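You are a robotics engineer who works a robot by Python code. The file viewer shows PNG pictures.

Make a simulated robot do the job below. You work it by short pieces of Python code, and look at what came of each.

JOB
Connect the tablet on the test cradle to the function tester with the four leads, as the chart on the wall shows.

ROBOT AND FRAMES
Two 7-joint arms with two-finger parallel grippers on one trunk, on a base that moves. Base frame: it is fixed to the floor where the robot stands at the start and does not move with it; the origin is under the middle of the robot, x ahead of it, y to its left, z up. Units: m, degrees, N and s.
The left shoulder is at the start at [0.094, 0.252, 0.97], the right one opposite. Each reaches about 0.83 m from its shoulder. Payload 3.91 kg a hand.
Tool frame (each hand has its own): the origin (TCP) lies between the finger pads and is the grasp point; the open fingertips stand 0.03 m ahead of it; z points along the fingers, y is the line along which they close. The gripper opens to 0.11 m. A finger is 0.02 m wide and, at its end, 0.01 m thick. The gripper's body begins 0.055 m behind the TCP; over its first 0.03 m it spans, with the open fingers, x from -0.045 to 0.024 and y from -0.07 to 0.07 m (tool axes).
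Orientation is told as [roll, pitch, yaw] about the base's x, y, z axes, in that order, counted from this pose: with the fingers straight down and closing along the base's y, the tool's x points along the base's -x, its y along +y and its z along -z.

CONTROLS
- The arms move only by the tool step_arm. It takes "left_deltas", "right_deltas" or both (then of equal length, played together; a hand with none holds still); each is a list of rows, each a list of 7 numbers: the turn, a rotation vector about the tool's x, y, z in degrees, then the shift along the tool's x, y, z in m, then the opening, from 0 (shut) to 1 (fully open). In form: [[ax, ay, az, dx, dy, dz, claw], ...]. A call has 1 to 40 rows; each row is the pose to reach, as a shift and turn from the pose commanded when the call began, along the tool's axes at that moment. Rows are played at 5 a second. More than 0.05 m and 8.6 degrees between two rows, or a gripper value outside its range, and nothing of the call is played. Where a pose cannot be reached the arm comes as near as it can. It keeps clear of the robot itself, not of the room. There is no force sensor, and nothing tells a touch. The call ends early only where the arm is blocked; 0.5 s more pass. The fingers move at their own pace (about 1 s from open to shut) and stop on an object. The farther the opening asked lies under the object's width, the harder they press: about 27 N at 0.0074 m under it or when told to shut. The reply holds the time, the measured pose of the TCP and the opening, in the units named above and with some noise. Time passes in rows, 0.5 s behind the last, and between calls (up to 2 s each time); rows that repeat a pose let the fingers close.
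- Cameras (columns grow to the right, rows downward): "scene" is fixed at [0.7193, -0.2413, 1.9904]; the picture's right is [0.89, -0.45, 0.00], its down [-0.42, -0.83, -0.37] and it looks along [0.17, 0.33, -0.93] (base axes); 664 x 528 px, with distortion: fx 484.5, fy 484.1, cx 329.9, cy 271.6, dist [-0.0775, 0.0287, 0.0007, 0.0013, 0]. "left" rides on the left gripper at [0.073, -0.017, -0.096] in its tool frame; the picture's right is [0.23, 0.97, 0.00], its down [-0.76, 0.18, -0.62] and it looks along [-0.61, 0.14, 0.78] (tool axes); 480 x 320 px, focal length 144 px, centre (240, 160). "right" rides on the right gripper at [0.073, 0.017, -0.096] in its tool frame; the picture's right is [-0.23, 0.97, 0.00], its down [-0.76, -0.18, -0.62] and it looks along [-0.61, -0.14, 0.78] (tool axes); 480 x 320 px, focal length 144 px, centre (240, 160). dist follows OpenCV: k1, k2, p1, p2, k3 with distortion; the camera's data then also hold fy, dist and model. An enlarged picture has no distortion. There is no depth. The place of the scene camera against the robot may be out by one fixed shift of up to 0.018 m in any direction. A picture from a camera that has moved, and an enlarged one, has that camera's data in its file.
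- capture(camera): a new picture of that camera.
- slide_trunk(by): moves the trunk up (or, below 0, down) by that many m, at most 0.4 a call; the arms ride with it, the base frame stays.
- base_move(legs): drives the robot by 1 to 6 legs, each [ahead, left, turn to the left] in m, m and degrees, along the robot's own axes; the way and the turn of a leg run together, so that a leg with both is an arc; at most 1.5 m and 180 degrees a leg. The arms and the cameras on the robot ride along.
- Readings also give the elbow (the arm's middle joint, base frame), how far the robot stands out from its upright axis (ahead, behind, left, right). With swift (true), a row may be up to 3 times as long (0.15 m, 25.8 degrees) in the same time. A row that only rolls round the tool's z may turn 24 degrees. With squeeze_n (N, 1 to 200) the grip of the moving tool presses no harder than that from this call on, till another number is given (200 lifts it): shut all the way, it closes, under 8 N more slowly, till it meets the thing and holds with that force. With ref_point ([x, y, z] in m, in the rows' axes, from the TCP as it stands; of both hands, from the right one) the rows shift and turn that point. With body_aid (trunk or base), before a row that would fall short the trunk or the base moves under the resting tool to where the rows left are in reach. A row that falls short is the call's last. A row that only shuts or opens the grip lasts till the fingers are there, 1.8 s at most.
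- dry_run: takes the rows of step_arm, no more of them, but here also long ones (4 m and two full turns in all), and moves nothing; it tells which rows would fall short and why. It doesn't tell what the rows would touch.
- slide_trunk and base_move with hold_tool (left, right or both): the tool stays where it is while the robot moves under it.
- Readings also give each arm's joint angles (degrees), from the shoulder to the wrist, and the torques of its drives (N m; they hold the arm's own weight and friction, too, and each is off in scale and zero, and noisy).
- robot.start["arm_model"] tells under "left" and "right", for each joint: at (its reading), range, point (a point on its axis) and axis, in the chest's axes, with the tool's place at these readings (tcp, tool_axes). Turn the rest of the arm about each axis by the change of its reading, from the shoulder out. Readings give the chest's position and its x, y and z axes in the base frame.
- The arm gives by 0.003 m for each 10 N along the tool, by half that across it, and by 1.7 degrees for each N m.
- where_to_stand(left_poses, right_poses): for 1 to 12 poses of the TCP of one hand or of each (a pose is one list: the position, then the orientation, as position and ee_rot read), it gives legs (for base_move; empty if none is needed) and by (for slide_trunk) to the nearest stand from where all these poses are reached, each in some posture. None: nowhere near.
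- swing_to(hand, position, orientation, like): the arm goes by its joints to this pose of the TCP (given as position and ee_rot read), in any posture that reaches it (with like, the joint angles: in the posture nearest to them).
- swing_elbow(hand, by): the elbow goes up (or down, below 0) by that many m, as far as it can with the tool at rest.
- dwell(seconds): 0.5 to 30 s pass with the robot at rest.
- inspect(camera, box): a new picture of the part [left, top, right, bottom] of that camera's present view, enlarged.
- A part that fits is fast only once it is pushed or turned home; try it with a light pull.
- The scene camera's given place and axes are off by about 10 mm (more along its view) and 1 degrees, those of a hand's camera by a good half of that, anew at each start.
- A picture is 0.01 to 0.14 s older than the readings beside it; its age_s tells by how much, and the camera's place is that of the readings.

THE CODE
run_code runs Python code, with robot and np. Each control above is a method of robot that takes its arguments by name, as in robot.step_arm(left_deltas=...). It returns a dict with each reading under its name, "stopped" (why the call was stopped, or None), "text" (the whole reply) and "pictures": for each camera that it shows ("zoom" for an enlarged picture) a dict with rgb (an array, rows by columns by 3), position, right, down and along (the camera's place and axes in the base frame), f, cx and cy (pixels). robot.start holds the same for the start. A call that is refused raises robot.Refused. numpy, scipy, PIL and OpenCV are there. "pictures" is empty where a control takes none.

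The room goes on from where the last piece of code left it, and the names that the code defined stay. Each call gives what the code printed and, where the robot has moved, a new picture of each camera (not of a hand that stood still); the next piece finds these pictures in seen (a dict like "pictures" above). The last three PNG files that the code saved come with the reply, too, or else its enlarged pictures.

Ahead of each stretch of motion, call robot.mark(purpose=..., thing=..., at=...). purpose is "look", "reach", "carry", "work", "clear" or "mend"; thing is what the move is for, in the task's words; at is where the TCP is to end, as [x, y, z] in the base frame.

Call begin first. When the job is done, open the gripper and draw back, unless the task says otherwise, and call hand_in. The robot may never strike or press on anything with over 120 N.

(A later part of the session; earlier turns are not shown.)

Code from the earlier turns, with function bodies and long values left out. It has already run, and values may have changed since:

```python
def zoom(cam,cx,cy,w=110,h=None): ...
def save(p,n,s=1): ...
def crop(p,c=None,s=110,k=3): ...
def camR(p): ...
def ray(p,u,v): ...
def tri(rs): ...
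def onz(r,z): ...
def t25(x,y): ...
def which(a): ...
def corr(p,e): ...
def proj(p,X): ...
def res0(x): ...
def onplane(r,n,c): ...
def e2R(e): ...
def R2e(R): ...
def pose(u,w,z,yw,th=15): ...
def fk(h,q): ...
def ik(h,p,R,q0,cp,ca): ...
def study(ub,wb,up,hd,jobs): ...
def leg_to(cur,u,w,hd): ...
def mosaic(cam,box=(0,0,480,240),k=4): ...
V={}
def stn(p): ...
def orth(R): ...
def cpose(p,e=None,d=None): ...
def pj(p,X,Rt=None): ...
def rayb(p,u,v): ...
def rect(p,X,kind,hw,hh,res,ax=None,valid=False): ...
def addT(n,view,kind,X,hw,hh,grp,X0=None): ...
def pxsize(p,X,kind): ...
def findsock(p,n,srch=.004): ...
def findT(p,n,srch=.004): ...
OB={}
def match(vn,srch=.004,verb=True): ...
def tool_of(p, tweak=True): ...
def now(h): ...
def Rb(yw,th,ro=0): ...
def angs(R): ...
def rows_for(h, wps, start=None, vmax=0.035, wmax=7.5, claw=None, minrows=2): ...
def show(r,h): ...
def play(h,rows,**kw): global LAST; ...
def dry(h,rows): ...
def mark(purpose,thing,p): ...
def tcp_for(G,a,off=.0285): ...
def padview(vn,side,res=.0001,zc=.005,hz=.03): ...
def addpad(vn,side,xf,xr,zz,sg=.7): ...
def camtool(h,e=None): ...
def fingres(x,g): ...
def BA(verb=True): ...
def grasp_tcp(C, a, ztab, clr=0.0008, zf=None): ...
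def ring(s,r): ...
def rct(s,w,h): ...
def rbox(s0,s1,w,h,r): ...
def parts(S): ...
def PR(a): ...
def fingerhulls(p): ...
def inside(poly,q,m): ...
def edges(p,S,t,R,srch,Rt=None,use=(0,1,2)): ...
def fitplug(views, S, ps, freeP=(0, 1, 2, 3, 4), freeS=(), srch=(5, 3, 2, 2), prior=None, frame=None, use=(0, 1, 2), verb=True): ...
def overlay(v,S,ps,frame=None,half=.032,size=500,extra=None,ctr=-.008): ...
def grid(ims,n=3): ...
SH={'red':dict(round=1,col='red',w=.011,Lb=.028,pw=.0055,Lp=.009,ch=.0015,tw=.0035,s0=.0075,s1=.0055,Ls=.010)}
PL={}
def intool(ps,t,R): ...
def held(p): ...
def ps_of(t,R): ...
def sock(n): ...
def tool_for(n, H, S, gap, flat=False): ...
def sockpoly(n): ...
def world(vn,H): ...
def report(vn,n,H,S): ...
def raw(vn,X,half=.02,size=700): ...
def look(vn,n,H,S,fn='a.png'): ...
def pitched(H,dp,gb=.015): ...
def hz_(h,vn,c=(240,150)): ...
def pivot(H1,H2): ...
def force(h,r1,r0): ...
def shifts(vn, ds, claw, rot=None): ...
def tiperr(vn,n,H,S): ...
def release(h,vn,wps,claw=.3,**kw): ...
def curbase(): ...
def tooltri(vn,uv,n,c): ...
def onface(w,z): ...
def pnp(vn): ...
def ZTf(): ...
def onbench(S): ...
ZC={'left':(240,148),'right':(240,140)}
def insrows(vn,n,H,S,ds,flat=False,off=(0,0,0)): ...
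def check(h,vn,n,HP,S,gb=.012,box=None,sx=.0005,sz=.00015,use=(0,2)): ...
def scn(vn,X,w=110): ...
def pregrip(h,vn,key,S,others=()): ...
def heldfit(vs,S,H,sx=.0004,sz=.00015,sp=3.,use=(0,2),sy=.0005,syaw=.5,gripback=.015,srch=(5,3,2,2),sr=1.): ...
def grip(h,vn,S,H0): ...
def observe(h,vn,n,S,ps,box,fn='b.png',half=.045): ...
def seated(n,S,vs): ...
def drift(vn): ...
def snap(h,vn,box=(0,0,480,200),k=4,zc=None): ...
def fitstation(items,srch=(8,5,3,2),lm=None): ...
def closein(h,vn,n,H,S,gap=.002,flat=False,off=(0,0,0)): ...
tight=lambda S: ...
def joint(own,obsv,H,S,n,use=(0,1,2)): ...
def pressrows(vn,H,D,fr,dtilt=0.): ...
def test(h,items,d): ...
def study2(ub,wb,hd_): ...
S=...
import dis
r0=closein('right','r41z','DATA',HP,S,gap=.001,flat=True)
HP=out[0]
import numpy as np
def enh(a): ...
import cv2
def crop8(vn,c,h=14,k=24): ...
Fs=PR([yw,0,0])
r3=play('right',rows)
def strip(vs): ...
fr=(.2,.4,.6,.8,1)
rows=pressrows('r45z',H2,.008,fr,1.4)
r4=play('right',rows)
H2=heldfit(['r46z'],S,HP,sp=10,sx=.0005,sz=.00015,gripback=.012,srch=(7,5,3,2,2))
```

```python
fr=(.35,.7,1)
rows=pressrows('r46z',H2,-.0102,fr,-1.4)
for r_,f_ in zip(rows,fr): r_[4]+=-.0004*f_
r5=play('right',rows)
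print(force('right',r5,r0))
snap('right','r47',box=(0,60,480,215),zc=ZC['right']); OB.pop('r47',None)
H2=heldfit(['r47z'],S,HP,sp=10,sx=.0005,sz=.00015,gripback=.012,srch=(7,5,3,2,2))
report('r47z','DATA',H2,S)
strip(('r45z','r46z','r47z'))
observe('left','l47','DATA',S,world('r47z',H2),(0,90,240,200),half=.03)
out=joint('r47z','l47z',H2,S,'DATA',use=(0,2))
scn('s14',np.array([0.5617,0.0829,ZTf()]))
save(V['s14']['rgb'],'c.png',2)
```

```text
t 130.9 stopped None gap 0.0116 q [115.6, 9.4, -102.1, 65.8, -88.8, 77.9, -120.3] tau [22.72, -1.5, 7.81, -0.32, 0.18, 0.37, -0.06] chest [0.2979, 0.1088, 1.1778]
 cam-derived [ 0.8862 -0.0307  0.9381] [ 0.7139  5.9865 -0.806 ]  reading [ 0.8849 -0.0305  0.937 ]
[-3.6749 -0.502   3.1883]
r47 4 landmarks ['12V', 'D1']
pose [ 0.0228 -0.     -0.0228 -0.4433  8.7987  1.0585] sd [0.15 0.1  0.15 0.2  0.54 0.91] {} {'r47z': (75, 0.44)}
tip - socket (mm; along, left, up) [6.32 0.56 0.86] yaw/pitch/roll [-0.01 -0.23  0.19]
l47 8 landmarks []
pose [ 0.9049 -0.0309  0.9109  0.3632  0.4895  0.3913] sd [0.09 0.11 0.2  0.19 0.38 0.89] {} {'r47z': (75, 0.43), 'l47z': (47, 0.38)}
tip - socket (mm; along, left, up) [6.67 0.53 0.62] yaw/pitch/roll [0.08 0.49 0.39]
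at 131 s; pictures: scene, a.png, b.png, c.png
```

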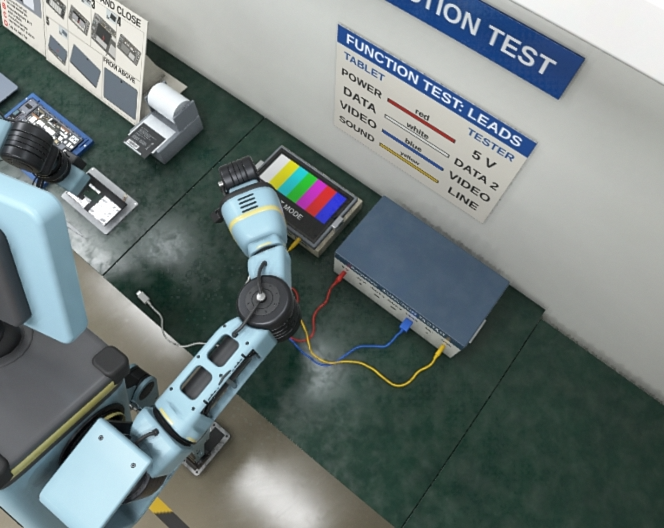

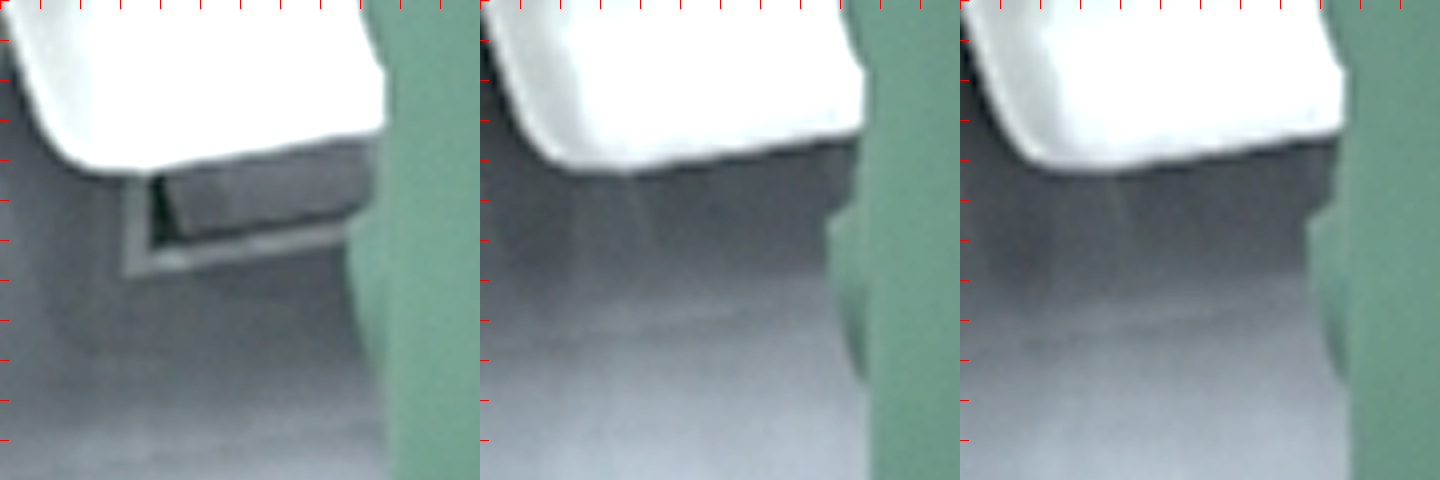

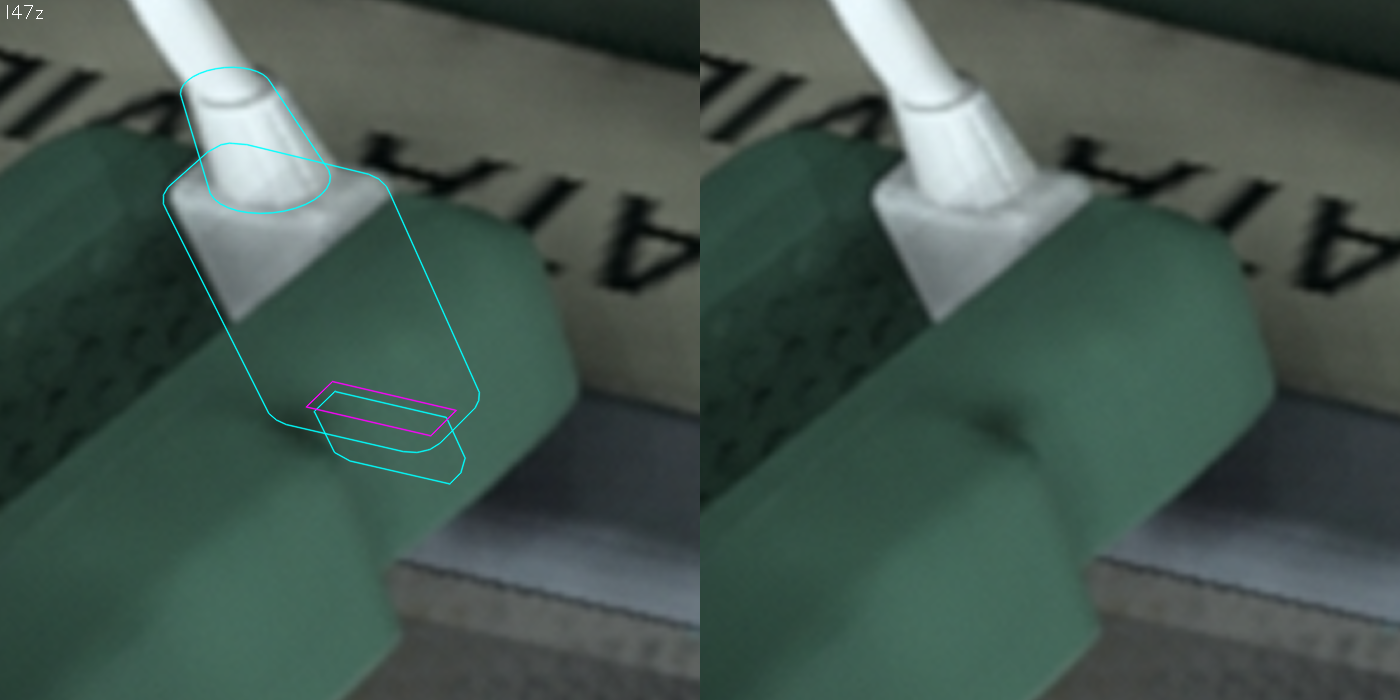

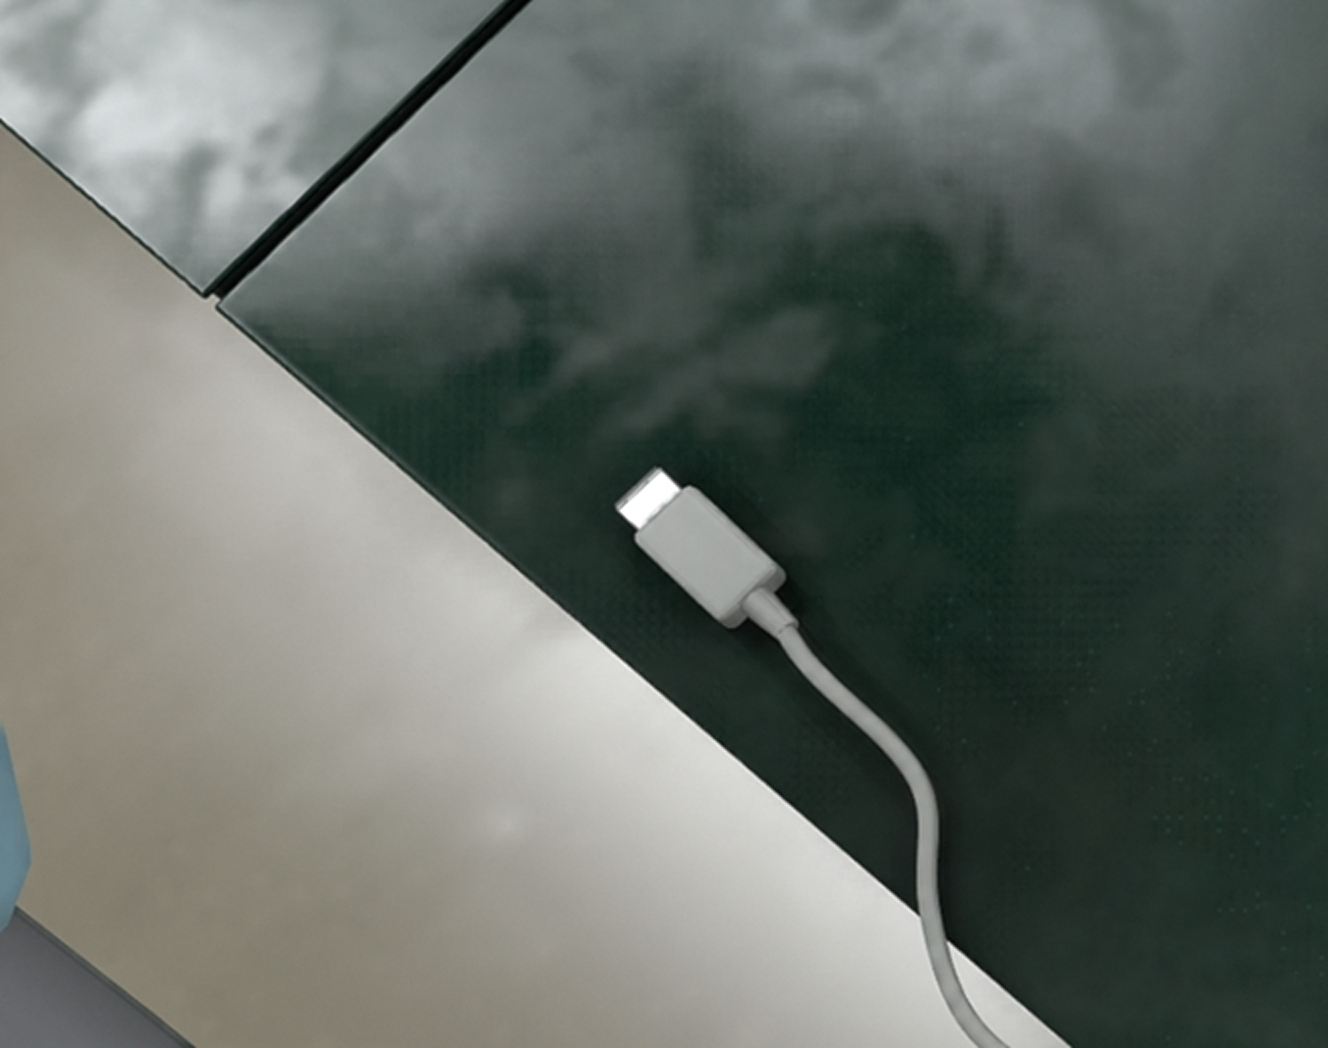

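```python
SA=SH['whA']; print(SA, PL['whL'])
ps0=np.array(PL['whL']).copy()
psA,_=fitplug(['s14'],SA,ps0,freeP=(0,1,3),use=(0,2),srch=(14,8,5,3,2))[:2]
print(psA)
scn('s15',np.array([0.56,-0.1,ZTf()]),w=240)
save(np.hstack([overlay('s14',SA,psA,half=.04,size=528),V['s15']['rgb']]),'a.png')
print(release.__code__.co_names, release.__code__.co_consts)
```

```text
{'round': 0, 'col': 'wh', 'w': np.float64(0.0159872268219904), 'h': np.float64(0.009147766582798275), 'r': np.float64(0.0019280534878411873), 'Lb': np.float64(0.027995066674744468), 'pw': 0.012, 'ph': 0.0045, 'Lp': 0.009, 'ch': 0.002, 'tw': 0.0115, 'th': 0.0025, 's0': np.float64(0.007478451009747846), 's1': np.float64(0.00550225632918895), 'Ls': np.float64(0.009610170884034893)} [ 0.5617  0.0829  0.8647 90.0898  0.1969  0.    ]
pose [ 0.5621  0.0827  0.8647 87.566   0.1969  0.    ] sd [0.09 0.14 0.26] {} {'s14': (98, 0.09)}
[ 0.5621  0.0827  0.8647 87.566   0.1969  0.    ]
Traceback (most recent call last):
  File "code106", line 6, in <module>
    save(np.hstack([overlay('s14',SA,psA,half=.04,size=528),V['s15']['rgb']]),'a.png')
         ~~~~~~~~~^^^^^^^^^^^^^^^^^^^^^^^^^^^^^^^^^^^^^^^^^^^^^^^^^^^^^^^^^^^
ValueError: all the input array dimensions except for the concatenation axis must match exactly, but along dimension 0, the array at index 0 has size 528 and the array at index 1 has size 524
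at 131 s; pictures: 1200_zoom.png
```

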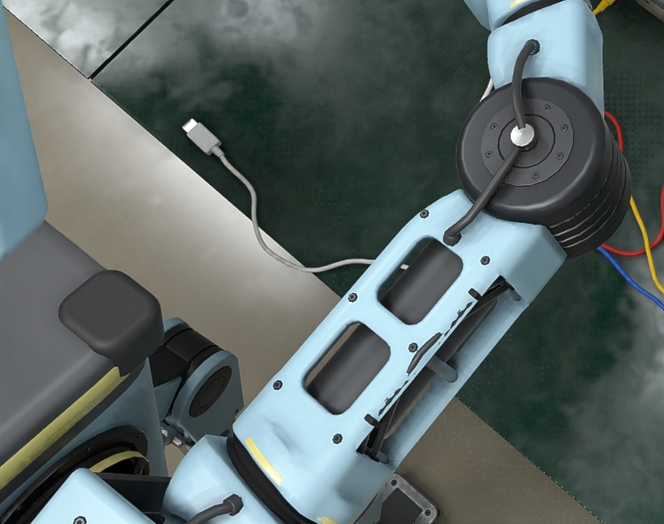

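```python
PL['whL']=psA
t,R=tool_of(V['r47z']); a0=angs(R)
p1=t+np.array([-.004,0,.022]); p2=t+np.array([-.035,.004,.055])
mark('clear','white lead, narrow plug in DATA',p2)
release('right','r47z',[(p1,tuple(a0)),(p2,(a0[0]+6,6,0))],claw=.28)
aG=(psA[3],6,0)
C=psA[:3]-PR(psA[3:])[:,0]*.016
G=grasp_tcp(C,aG,ZTf(),.0005); print(G)
t,R=now('right')
wps=[(np.array([.70,.02,1.0]),(48,6,0)),(G+np.array([.012,-.004,.06]),(aG[0]-4,6,0)),(G+np.array([0,0,.03]),aG)]
rows=rows_for('right',wps,claw=(.33,.3,.8))
dry('right',rows)
```

```text
t 132.8 stopped None gap 0.0306 q [120.8, 13.6, -99.0, 77.5, -86.4, 81.7, -119.6] tau [20.61, -0.87, 7.66, -1.54, -0.09, 0.12, -0.11] chest [0.2983, 0.1087, 1.1774]
 cam-derived [ 0.8496 -0.0279  0.9933] [ 6.8314  5.6684 -0.0373]  reading [ 0.8502 -0.0281  0.9936]
[0.5613 0.0639 0.8912]
13 rows: every row is in reach
at 133 s; pictures: scene, right
```

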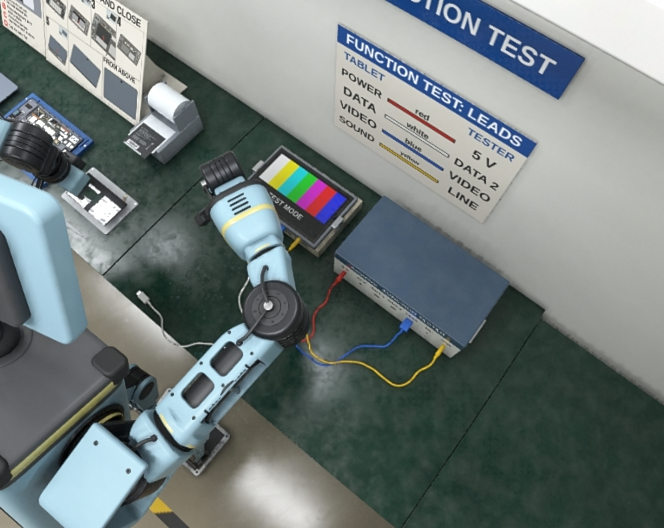

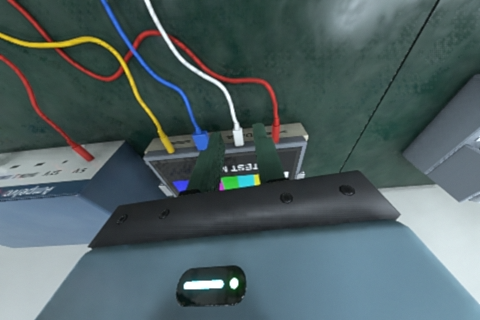

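```python
snap('right','r48',box=(0,60,480,215),zc=(240,135)); 
SC=SH['whC']
ps=np.r_[sock('DATA')[0],sock('DATA')[1],0,0]
observe('left','l48','DATA',SC,ps,(0,90,240,200),half=.03)
seated('DATA',SC,['r48z','l48z'])
OB.pop('r48',None)
mark('reach','white lead, wide plug',G)
r=play('right',rows)
snap('right','r49',box=(120,70,360,200),zc=(240,135)); OB.pop('r49',None)
scn('s16',psA[:3])
save(np.hstack([overlay('r49z',SA,psA,half=.035,size=600),overlay('s16',SA,psA,half=.05,size=600)]),'a.png')
```

```text
drop bar0 1.6
r48 13 landmarks ['12V', 'D1', 'D2']
l48 10 landmarks []
DATA body front - socket (mm) [0.05 0.29 0.1 ] [-0.01 -0.22  0.  ]
t 136.2 stopped None gap 0.0361 q [116.3, 1.5, -102.7, 118.0, -97.2, 72.5, -146.4] tau [14.96, -0.6, 7.4, 0.32, -0.2, -0.01, 0.01] chest [0.2981, 0.1079, 1.1772]
 cam-derived [0.5583 0.066  0.9214] [87.6348  6.1439 -0.238 ]  reading [0.5582 0.065  0.9217]
r49 0 landmarks []
at 136 s; pictures: scene, right, b.png, a.png
```

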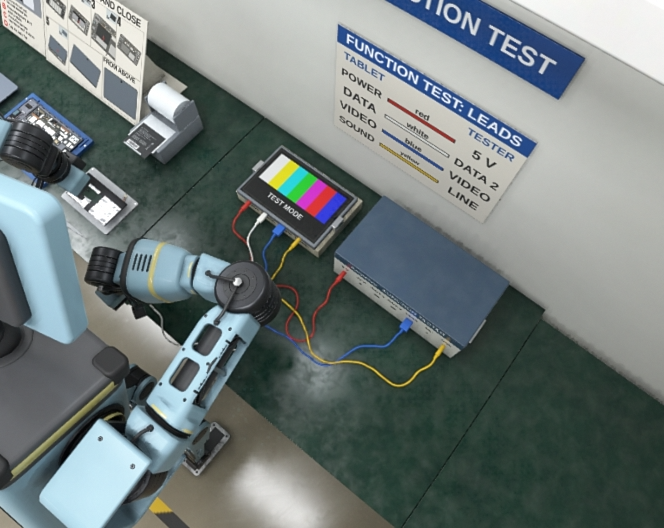

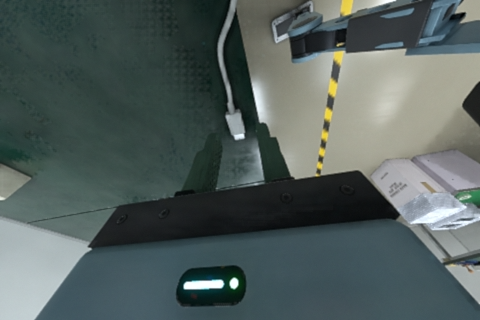

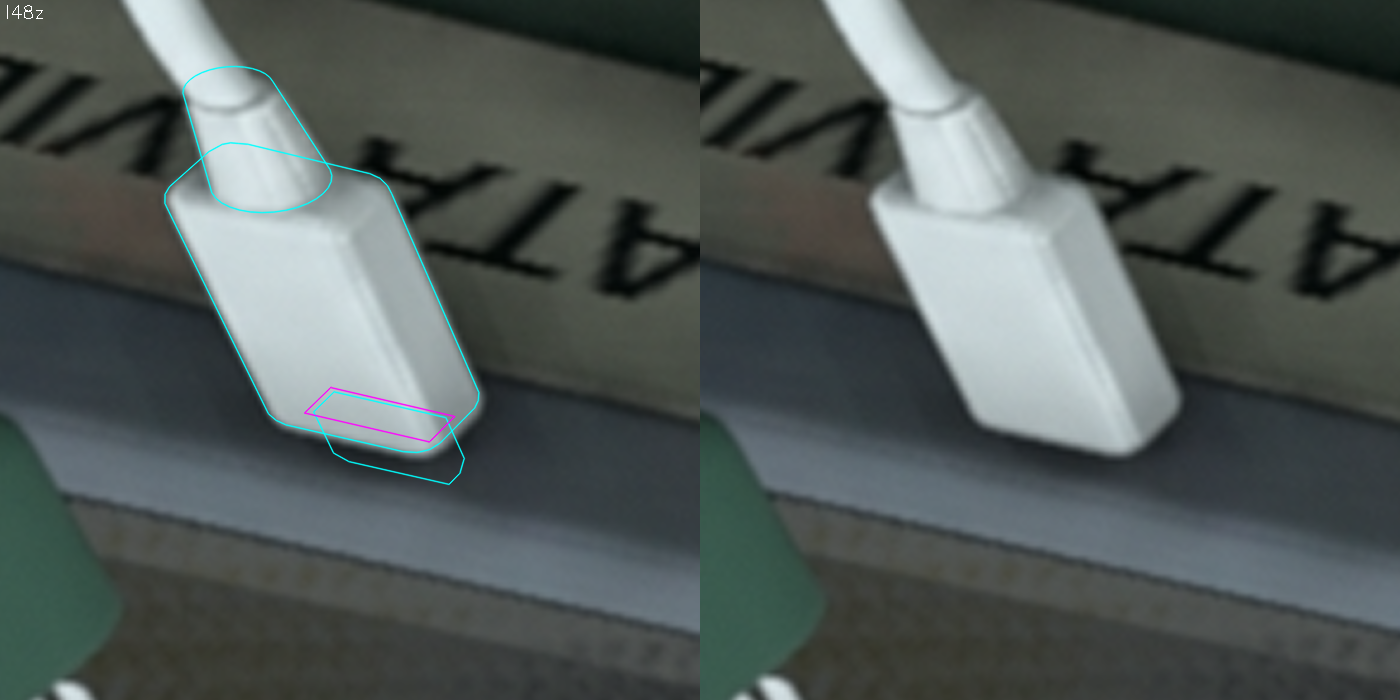

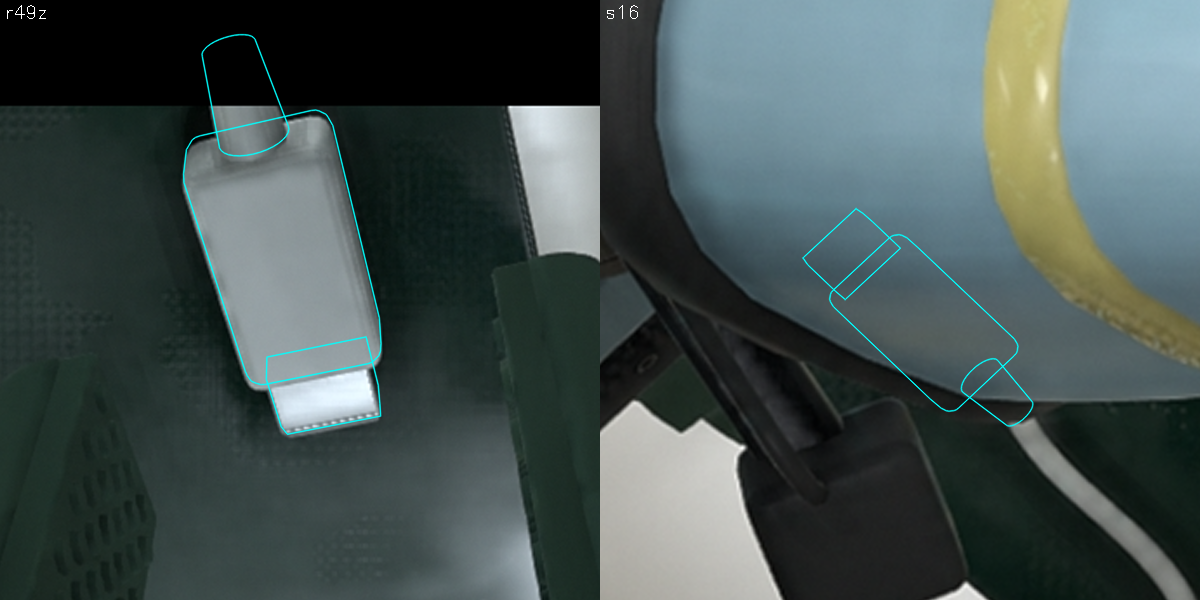

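```python
snap('right','r49',box=(120,70,360,200),zc=(236,122)); OB.pop('r49',None)
fitstation([('r49z',SA,psA)])
t,R=tool_of(V['r49z']); print(t,angs(R))
res=fitplug(['r49z','s14'],SA,psA,freeP=(0,1,3),freeS=('w','h','Lb','r','Lp','s0','s1','Ls'),use=(0,1,2),srch=(5,3,2,2))
print(res)
```

```text
r49 0 landmarks []
station [ 0.03 -0.81  0.59  0.14 -0.1   0.07] tool [0.5583 0.0658 0.9204] [87.6284  6.1357 -0.2374]
[0.5583 0.0658 0.9204] [87.6284  6.1357 -0.2374]
pose [ 0.5621  0.0828  0.8647 87.5954  0.1969  0.    ] sd [0.03 0.19 0.06] {'w': np.float64(16.11), 'h': np.float64(9.28), 'Lb': np.float64(28.1), 'r': np.float64(2.11), 'Lp': np.float64(8.66), 's0': np.float64(7.35), 's1': np.float64(5.36), 'Ls': np.float64(9.95)} {'r49z': (267, 0.06), 's14': (126, 0.12)}
(array([ 0.5621,  0.0828,  0.8647, 87.5954,  0.1969,  0.    ]), {'round': 0, 'col': 'wh', 'w': np.float64(0.01610777831066075), 'h': np.float64(0.009284031844323502), 'r': np.float64(0.002113616844068146), 'Lb': np.float64(0.028104697004762796), 'pw': 0.012, 'ph': 0.0045, 'Lp': np.float64(0.008658255354026322), 'ch': 0.002, 'tw': 0.0115, 'th': 0.0025, 's0': np.float64(0.007354232334873706), 's1': np.float64(0.005364533619427645), 'Ls': np.float64(0.009954736575013133)})
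at 136 s; pictures: 1240_zoom.png, 1241_zoom.png, 1242_zoom.png
```

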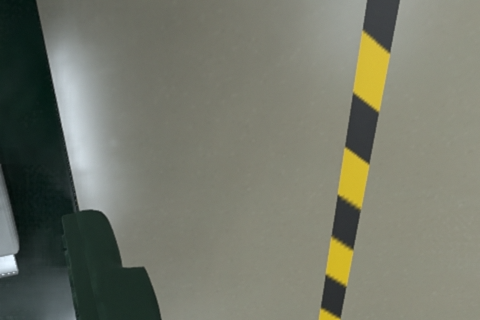

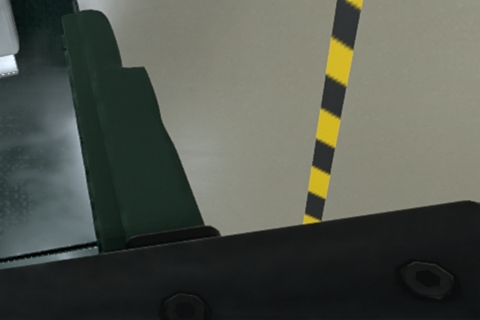

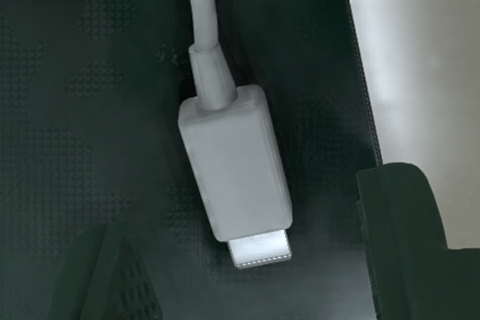

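```python
psA,SA=res[0],res[1]; SA['Lp']=.009; SH['whA']=SA; PL['whL']=psA
aG=(psA[3],6,0)
C=psA[:3]-PR(psA[3:])[:,0]*.016
G=grasp_tcp(C,aG,ZTf(),.0005); print(G)
rows=rows_for('right',[((t+G)/2*np.array([0,0,1])+G*np.array([1,1,0]),aG),(G,aG)],start=(t,R),claw=(.33,0,.5),vmax=.014)
print(np.round(rows,4))
mark('reach','white lead, wide plug',G)
r=play('right',rows)
S=SA
H0=pregrip('right','r50','whL',S)
print(H0)
```

```text
[0.5613 0.064  0.8912]
[[-0.1286  0.0751  0.0321  0.0015 -0.0017  0.0055  0.33  ]
 [-0.2326  0.1358  0.058   0.0035 -0.0031  0.0171  0.33  ]
 [-0.2326  0.1358  0.058   0.0044 -0.003   0.025   0.33  ]
 [-0.2326  0.1358  0.058   0.0048 -0.003   0.0289  0.33  ]]
t 137.5 stopped None gap 0.0361 q [113.5, 1.7, -106.0, 116.5, -100.4, 70.7, -147.2] tau [14.59, -1.19, 7.38, 0.69, -0.18, -0.03, -0.1] chest [0.2981, 0.1079, 1.1772]
 cam-derived [0.5633 0.0631 0.8904] [87.5913  5.7074  0.1806]  reading [0.5632 0.0623 0.8912]
station [ 0.67 -0.03 -1.01 -0.01  0.12  0.07] tool [0.5625 0.0625 0.8911] [87.5932  5.7094  0.1879]
in tool [-0.0175  0.0011  0.0283] H0 [ 0.0242  0.0011 -0.0228  0.0028  9.4875 -0.1883]
[ 0.0242  0.0011 -0.0228  0.0028  9.4875 -0.1883]
at 137 s; pictures: scene, right, 1245_zoom.png
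```

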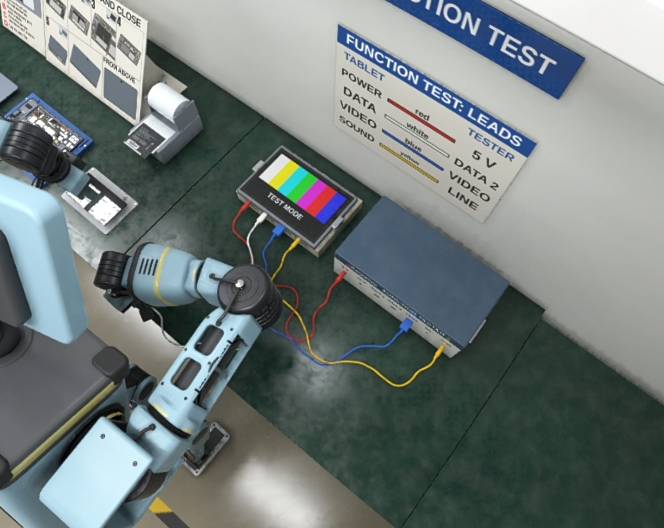

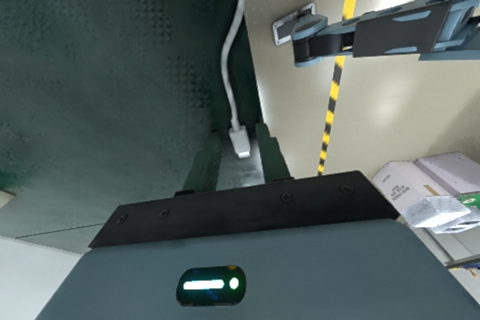

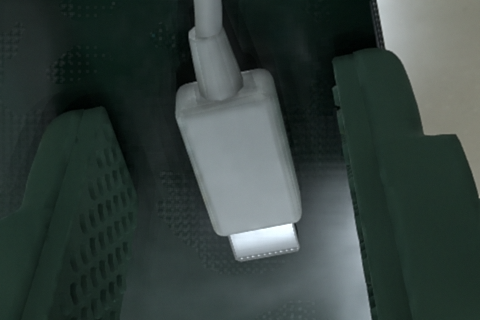

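```python
HP=grip('right','r51z',S,H0)
g=tool_for('D2',HP,S,.009,True); print(g,sock('D2'))
snap('left','l49',box=(0,0,360,200)); OB.pop('l49',None)
snap('right','r51',box=(120,0,360,160)); OB.pop('r51',None)
save(V['l49']['rgb'],'a.png'); save(V['r51']['rgb'],'b.png')
```

```text
t 138.0 stopped None gap 0.0149 q [113.5, 1.7, -106.0, 116.5, -100.4, 70.7, -147.2] tau [14.79, -0.57, 7.57, 0.58, -0.17, 0.03, -0.01] chest [0.2981, 0.1079, 1.1772]
 cam-derived [0.5633 0.0631 0.8904] [87.603   5.719   0.1968]  reading [0.5631 0.0623 0.8912]
pose [ 0.0241 -0.0002 -0.0229 -0.4229  9.6209  0.3785] sd [0.13 0.1  0.18 0.19 0.54 0.71] {} {'r51z': (83, 0.12)}
(array([ 0.8688, -0.4186,  0.937 ]), array([ 0.71  ,  5.3766, -0.3078])) (array([ 0.9067, -0.4186,  0.9105]), np.float64(0.29297429253095153))
l49 13 landmarks []
r51 0 landmarks []
at 138 s; pictures: scene, right, a.png, b.png
```

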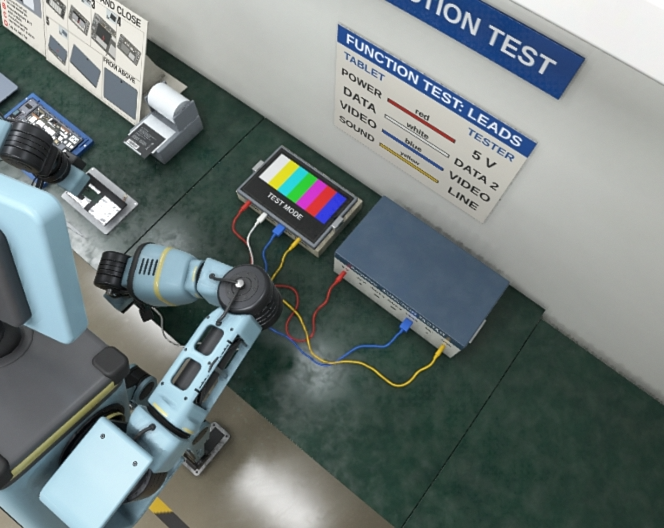

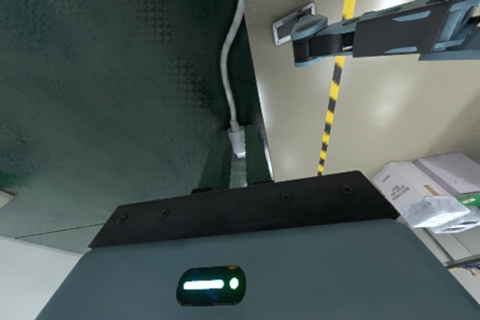

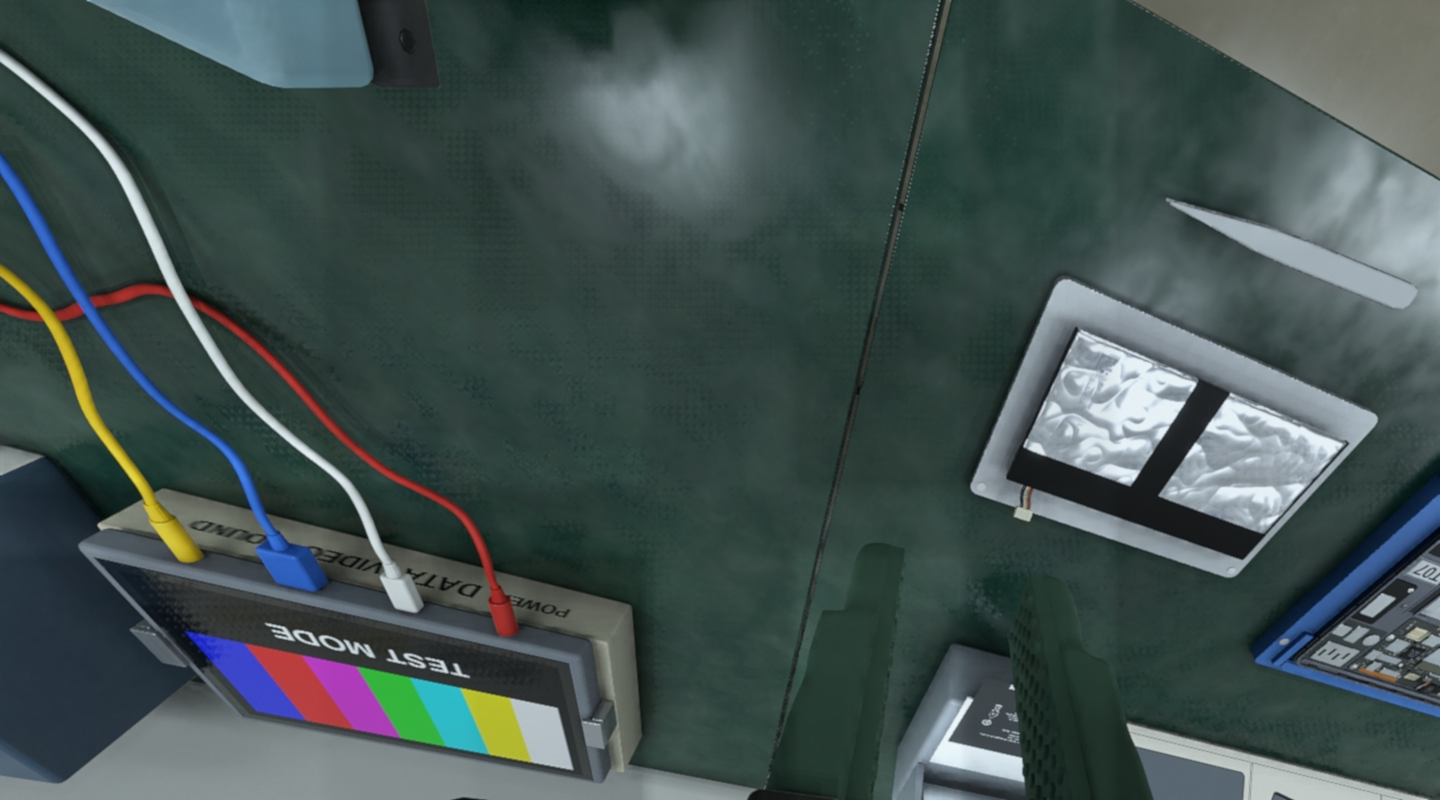

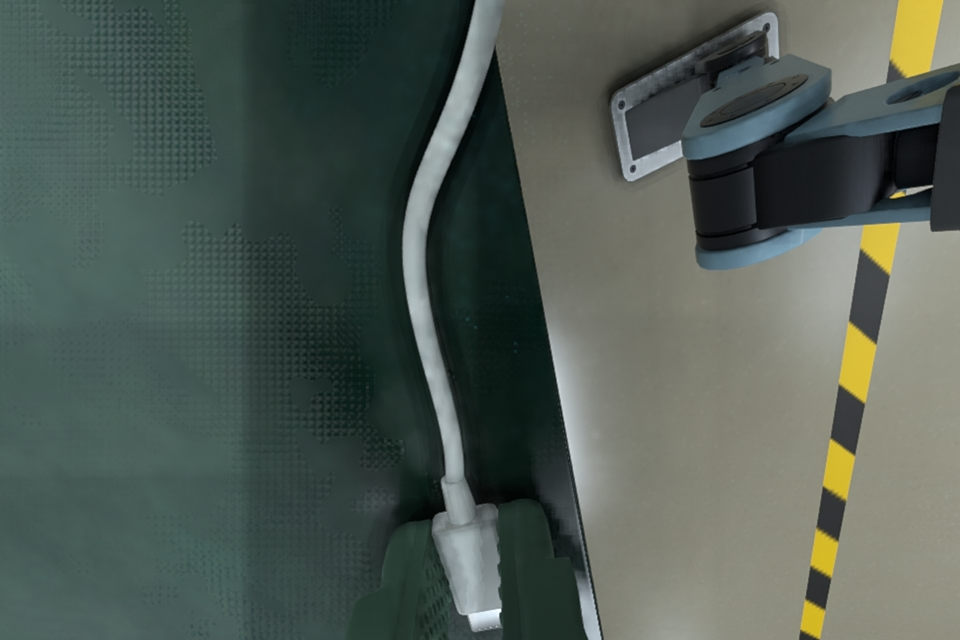

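```python
gp,ga=g
t,R=now('right'); a0=angs(R)
wps=[(t+np.array([.008,-.006,.06]),(a0[0]-3,6,0)),
     (np.array([0.635,-0.05,1.065]),(60,6,0)),
     (np.array([0.73,-0.29,1.065]),(20,6,0)),
     (gp+np.array([-.05,0.006,.028]),tuple(ga)),
     (gp,tuple(ga))]
rows=rows_for('right',wps,claw=(0,0,0.01))
d=robot.dry_run(right_deltas=rows); print(len(rows), d['text'][:200])
if 'every row is in reach' in d['text']:
    mark('carry','white lead, wide plug to DATA 2',gp)
    r=play('right',rows)
    snap('right','r52',zc=ZC['right'])
    BA(1)
    HP=heldfit(['r52z'],S,HP,sp=10,sx=.0003,sz=.0003,gripback=.012,srch=(9,5,3,2,2))
    look('r52z','D2',HP,S)
    save(V['r52']['rgb'],'b.png')
```

```text
23 every row is in reach
t 143.0 stopped None gap 0.0148 q [117.8, 58.4, -103.2, 81.2, -88.7, 76.1, -154.2] tau [16.36, -1.0, 8.31, -0.54, -0.18, -0.08, -0.07] chest [0.2984, 0.1085, 1.1749]
 cam-derived [ 0.8713 -0.4186  0.9354] [ 0.7198  5.156  -0.0847]  reading [ 0.8704 -0.4198  0.9369]
r52 7 landmarks ['12V', 'D1', 'MIC']
cost 384.8 dof 1251 stations rms [0.63 0.54 0.48 0.4  0.56 0.69] fing 0.5
scene [-13.26  -6.35  15.68 -18.6   14.96   4.47] +- [0.82 0.89 1.09 0.68 0.7  0.43]
left [ 0.24 -8.28  0.85 -0.99 -1.82  5.23] +- [0.1  0.79 0.79 0.51 0.42 0.38]
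right [  2.22   2.52  -0.68 -10.09  -3.51  -4.3 ] +- [0.12 0.78 0.82 0.53 0.38 0.36]
{'uA': (0.90504, 0.19), 'yA': (0.00499, 0.53), 'zA': (0.91035, 1.11), 'uB': (0.90943, 0.19), 'uC': (0.9068, 0.19), 'yC': (0.00517, 0.49), 'zC': (0.91048, 1.11), 'zS': (0.92055, 1.1), 'dl': (0.00121, 0.15), 'zf': (0.02937, 1.29), 'hwf': (0.0098, 0.08)}
{'r37': (13, 0.05, 0.1), 'r41': (3, 0.15, 0.2), 'r44f': (5, 0.06, 0.1), 'r52': (7, 0.08, 0.2)}
pose [ 0.024  -0.0001 -0.0229 -0.0958  9.1554  0.302 ] sd [0.19 0.1  0.2  0.18 0.58 0.7 ] {} {'r52z': (84, 0.1)}
tip - socket (mm; along, left, up) [-6.88 -0.98 -0.4 ] yaw/pitch/roll [ 0.3  -0.67  0.17]
at 143 s; pictures: scene, right, a.png, b.png
```

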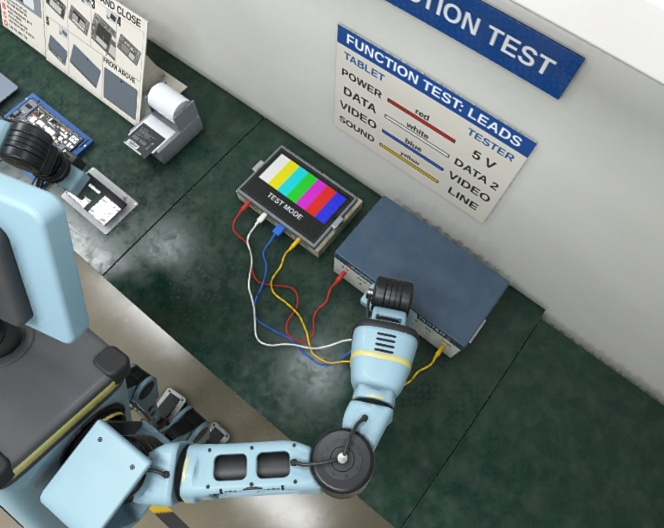

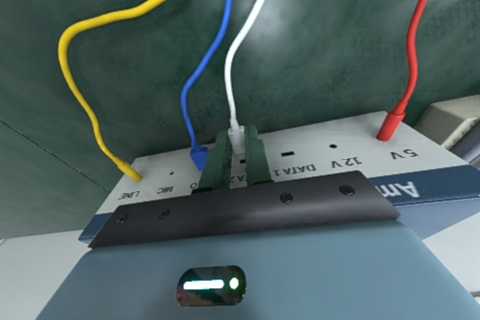

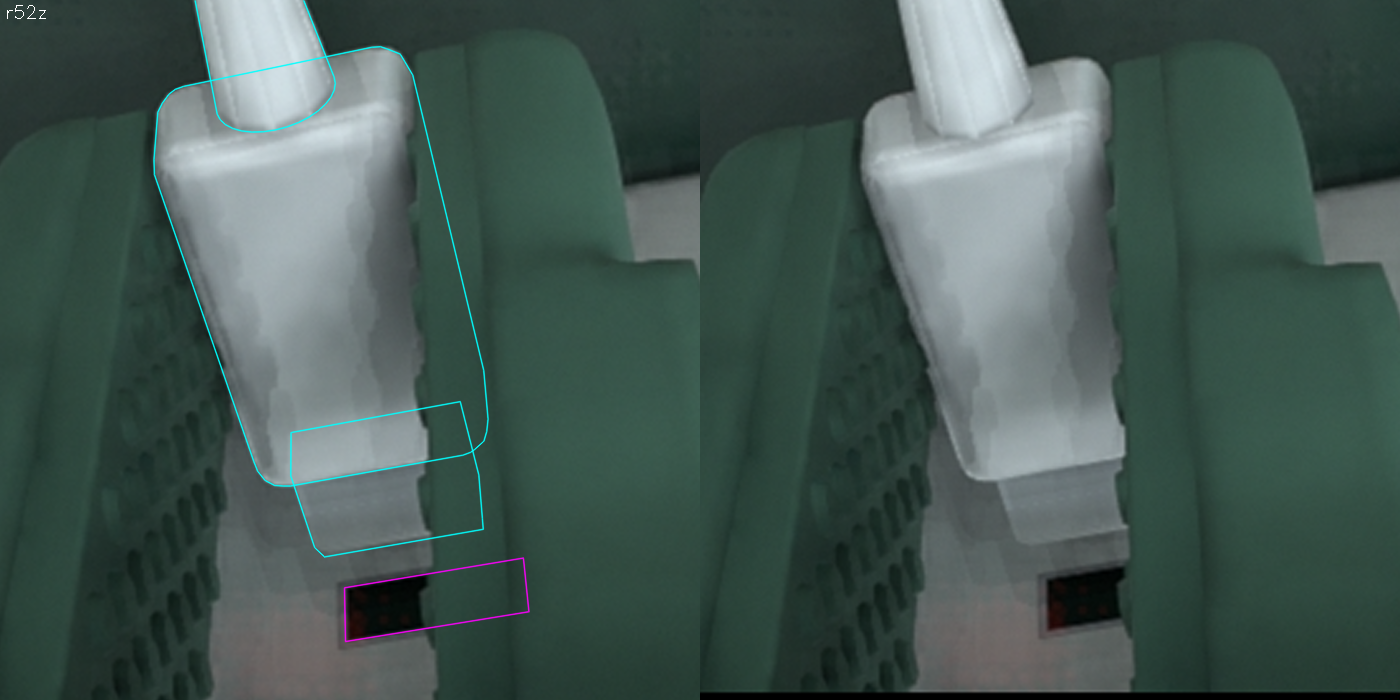

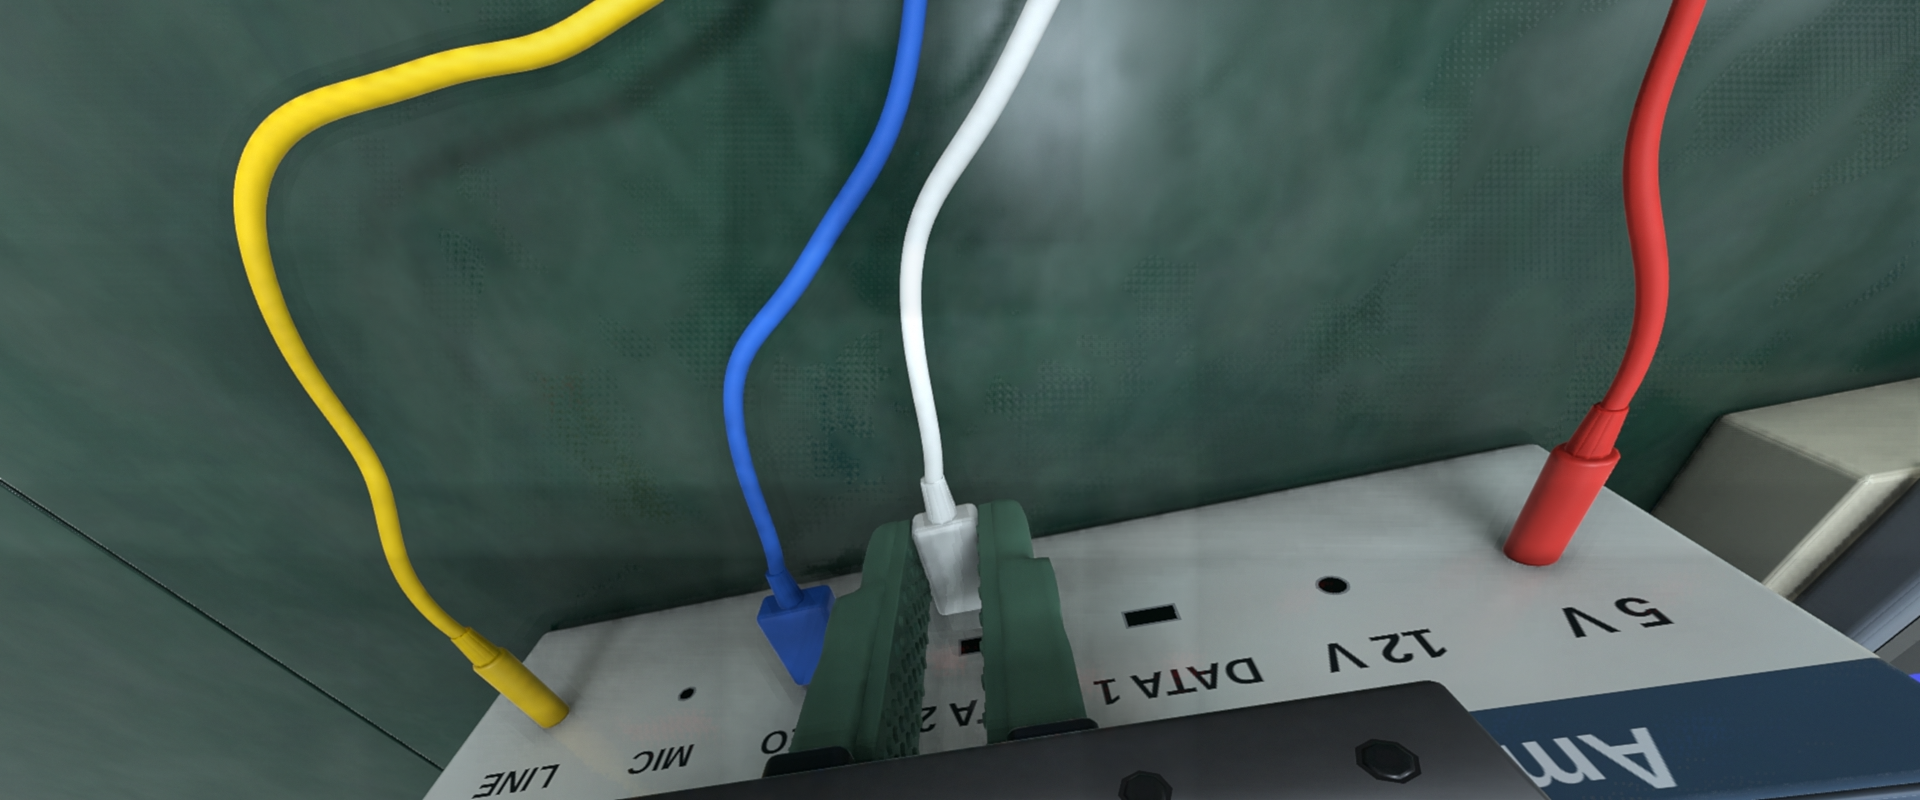

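```python
Fs=PR([sock('D2')[1],0,0])
r0=closein('right','r52z','D2',HP,S,gap=.002,flat=True)
H2=check('right','r53','D2',HP,S)
look('r53z','D2',H2,S)
```

```text
t 143.9 stopped None gap 0.0148 q [117.6, 58.1, -103.1, 81.0, -89.2, 75.3, -154.0] tau [17.26, -1.9, 8.07, -0.58, -0.19, -0.04, -0.08] chest [0.2984, 0.1085, 1.1749]
 cam-derived [ 0.8751 -0.4191  0.9363] [ 0.7421  5.9111 -0.1217]  reading [ 0.8738 -0.4181  0.936 ]
r53 8 landmarks ['12V', 'D1', 'MIC']
pose [ 0.024  -0.0001 -0.0229 -0.0626  9.2083  0.3236] sd [0.15 0.09 0.16 0.19 0.61 0.71] {} {'r53z': (84, 0.12)}
tip - socket (mm; along, left, up) [-3.12  0.8  -1.03] yaw/pitch/roll [0.38 0.11 0.16]
at 144 s; pictures: scene, right, a.png
```

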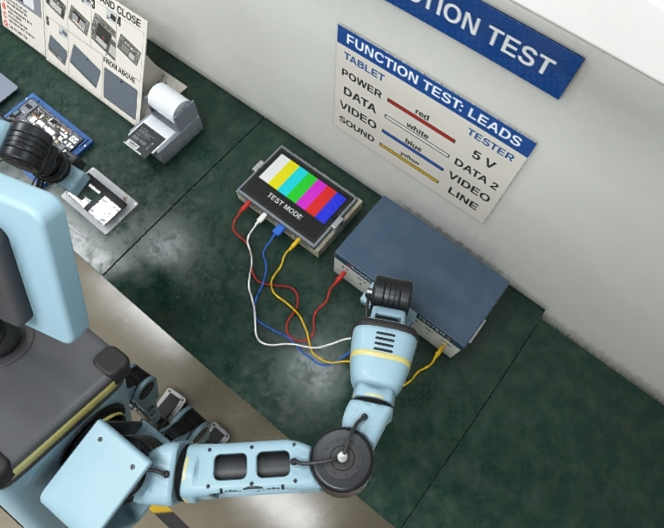

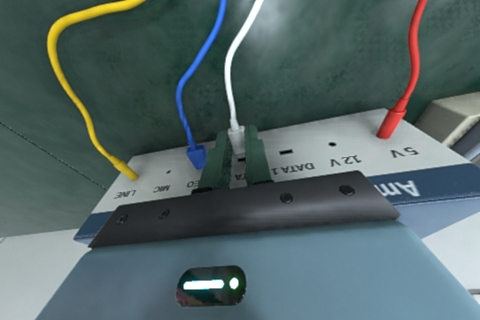

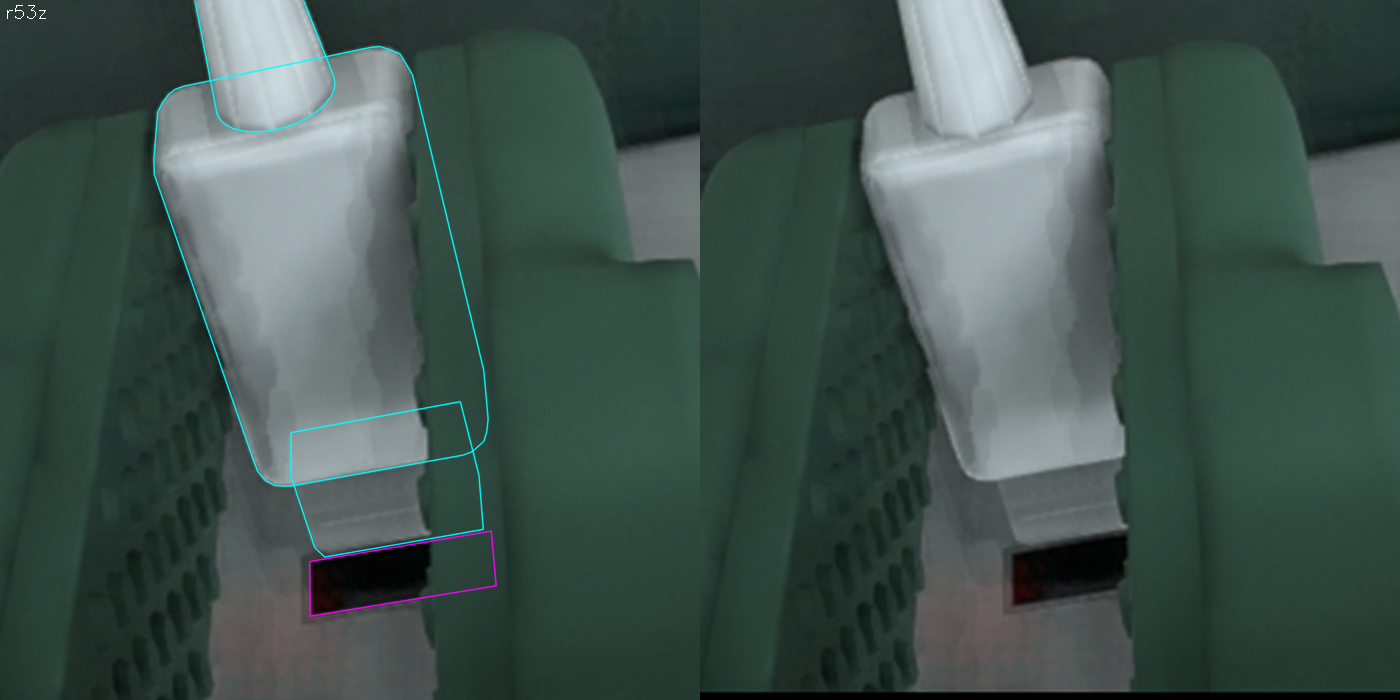

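```python
rows=shifts('r53z',[Fs@np.array(d) for d in ((.001,-.0005,.0006),(.002,-.0008,.001))],0)
r0=play('right',rows)
H2=check('right','r54','D2',HP,S)
look('r54z','D2',H2,S)
```

```text
t 144.5 stopped None gap 0.0148 q [117.6, 58.0, -103.0, 80.7, -89.1, 75.5, -154.3] tau [17.66, -1.78, 7.91, -0.8, -0.06, 0.08, -0.11] chest [0.2983, 0.1085, 1.1749]
 cam-derived [ 0.8747 -0.419   0.9362] [ 0.6352  5.9359 -0.193 ]  reading [ 0.8762 -0.4199  0.9375]
r54 9 landmarks ['12V', 'D1', 'MIC']
pose [ 0.024  -0.0001 -0.0229 -0.0588  9.2197  0.3466] sd [0.15 0.09 0.16 0.19 0.61 0.71] {} {'r54z': (84, 0.12)}
tip - socket (mm; along, left, up) [-2.34 -0.4   0.18] yaw/pitch/roll [0.33 0.18 0.15]
at 145 s; pictures: scene, a.png
```

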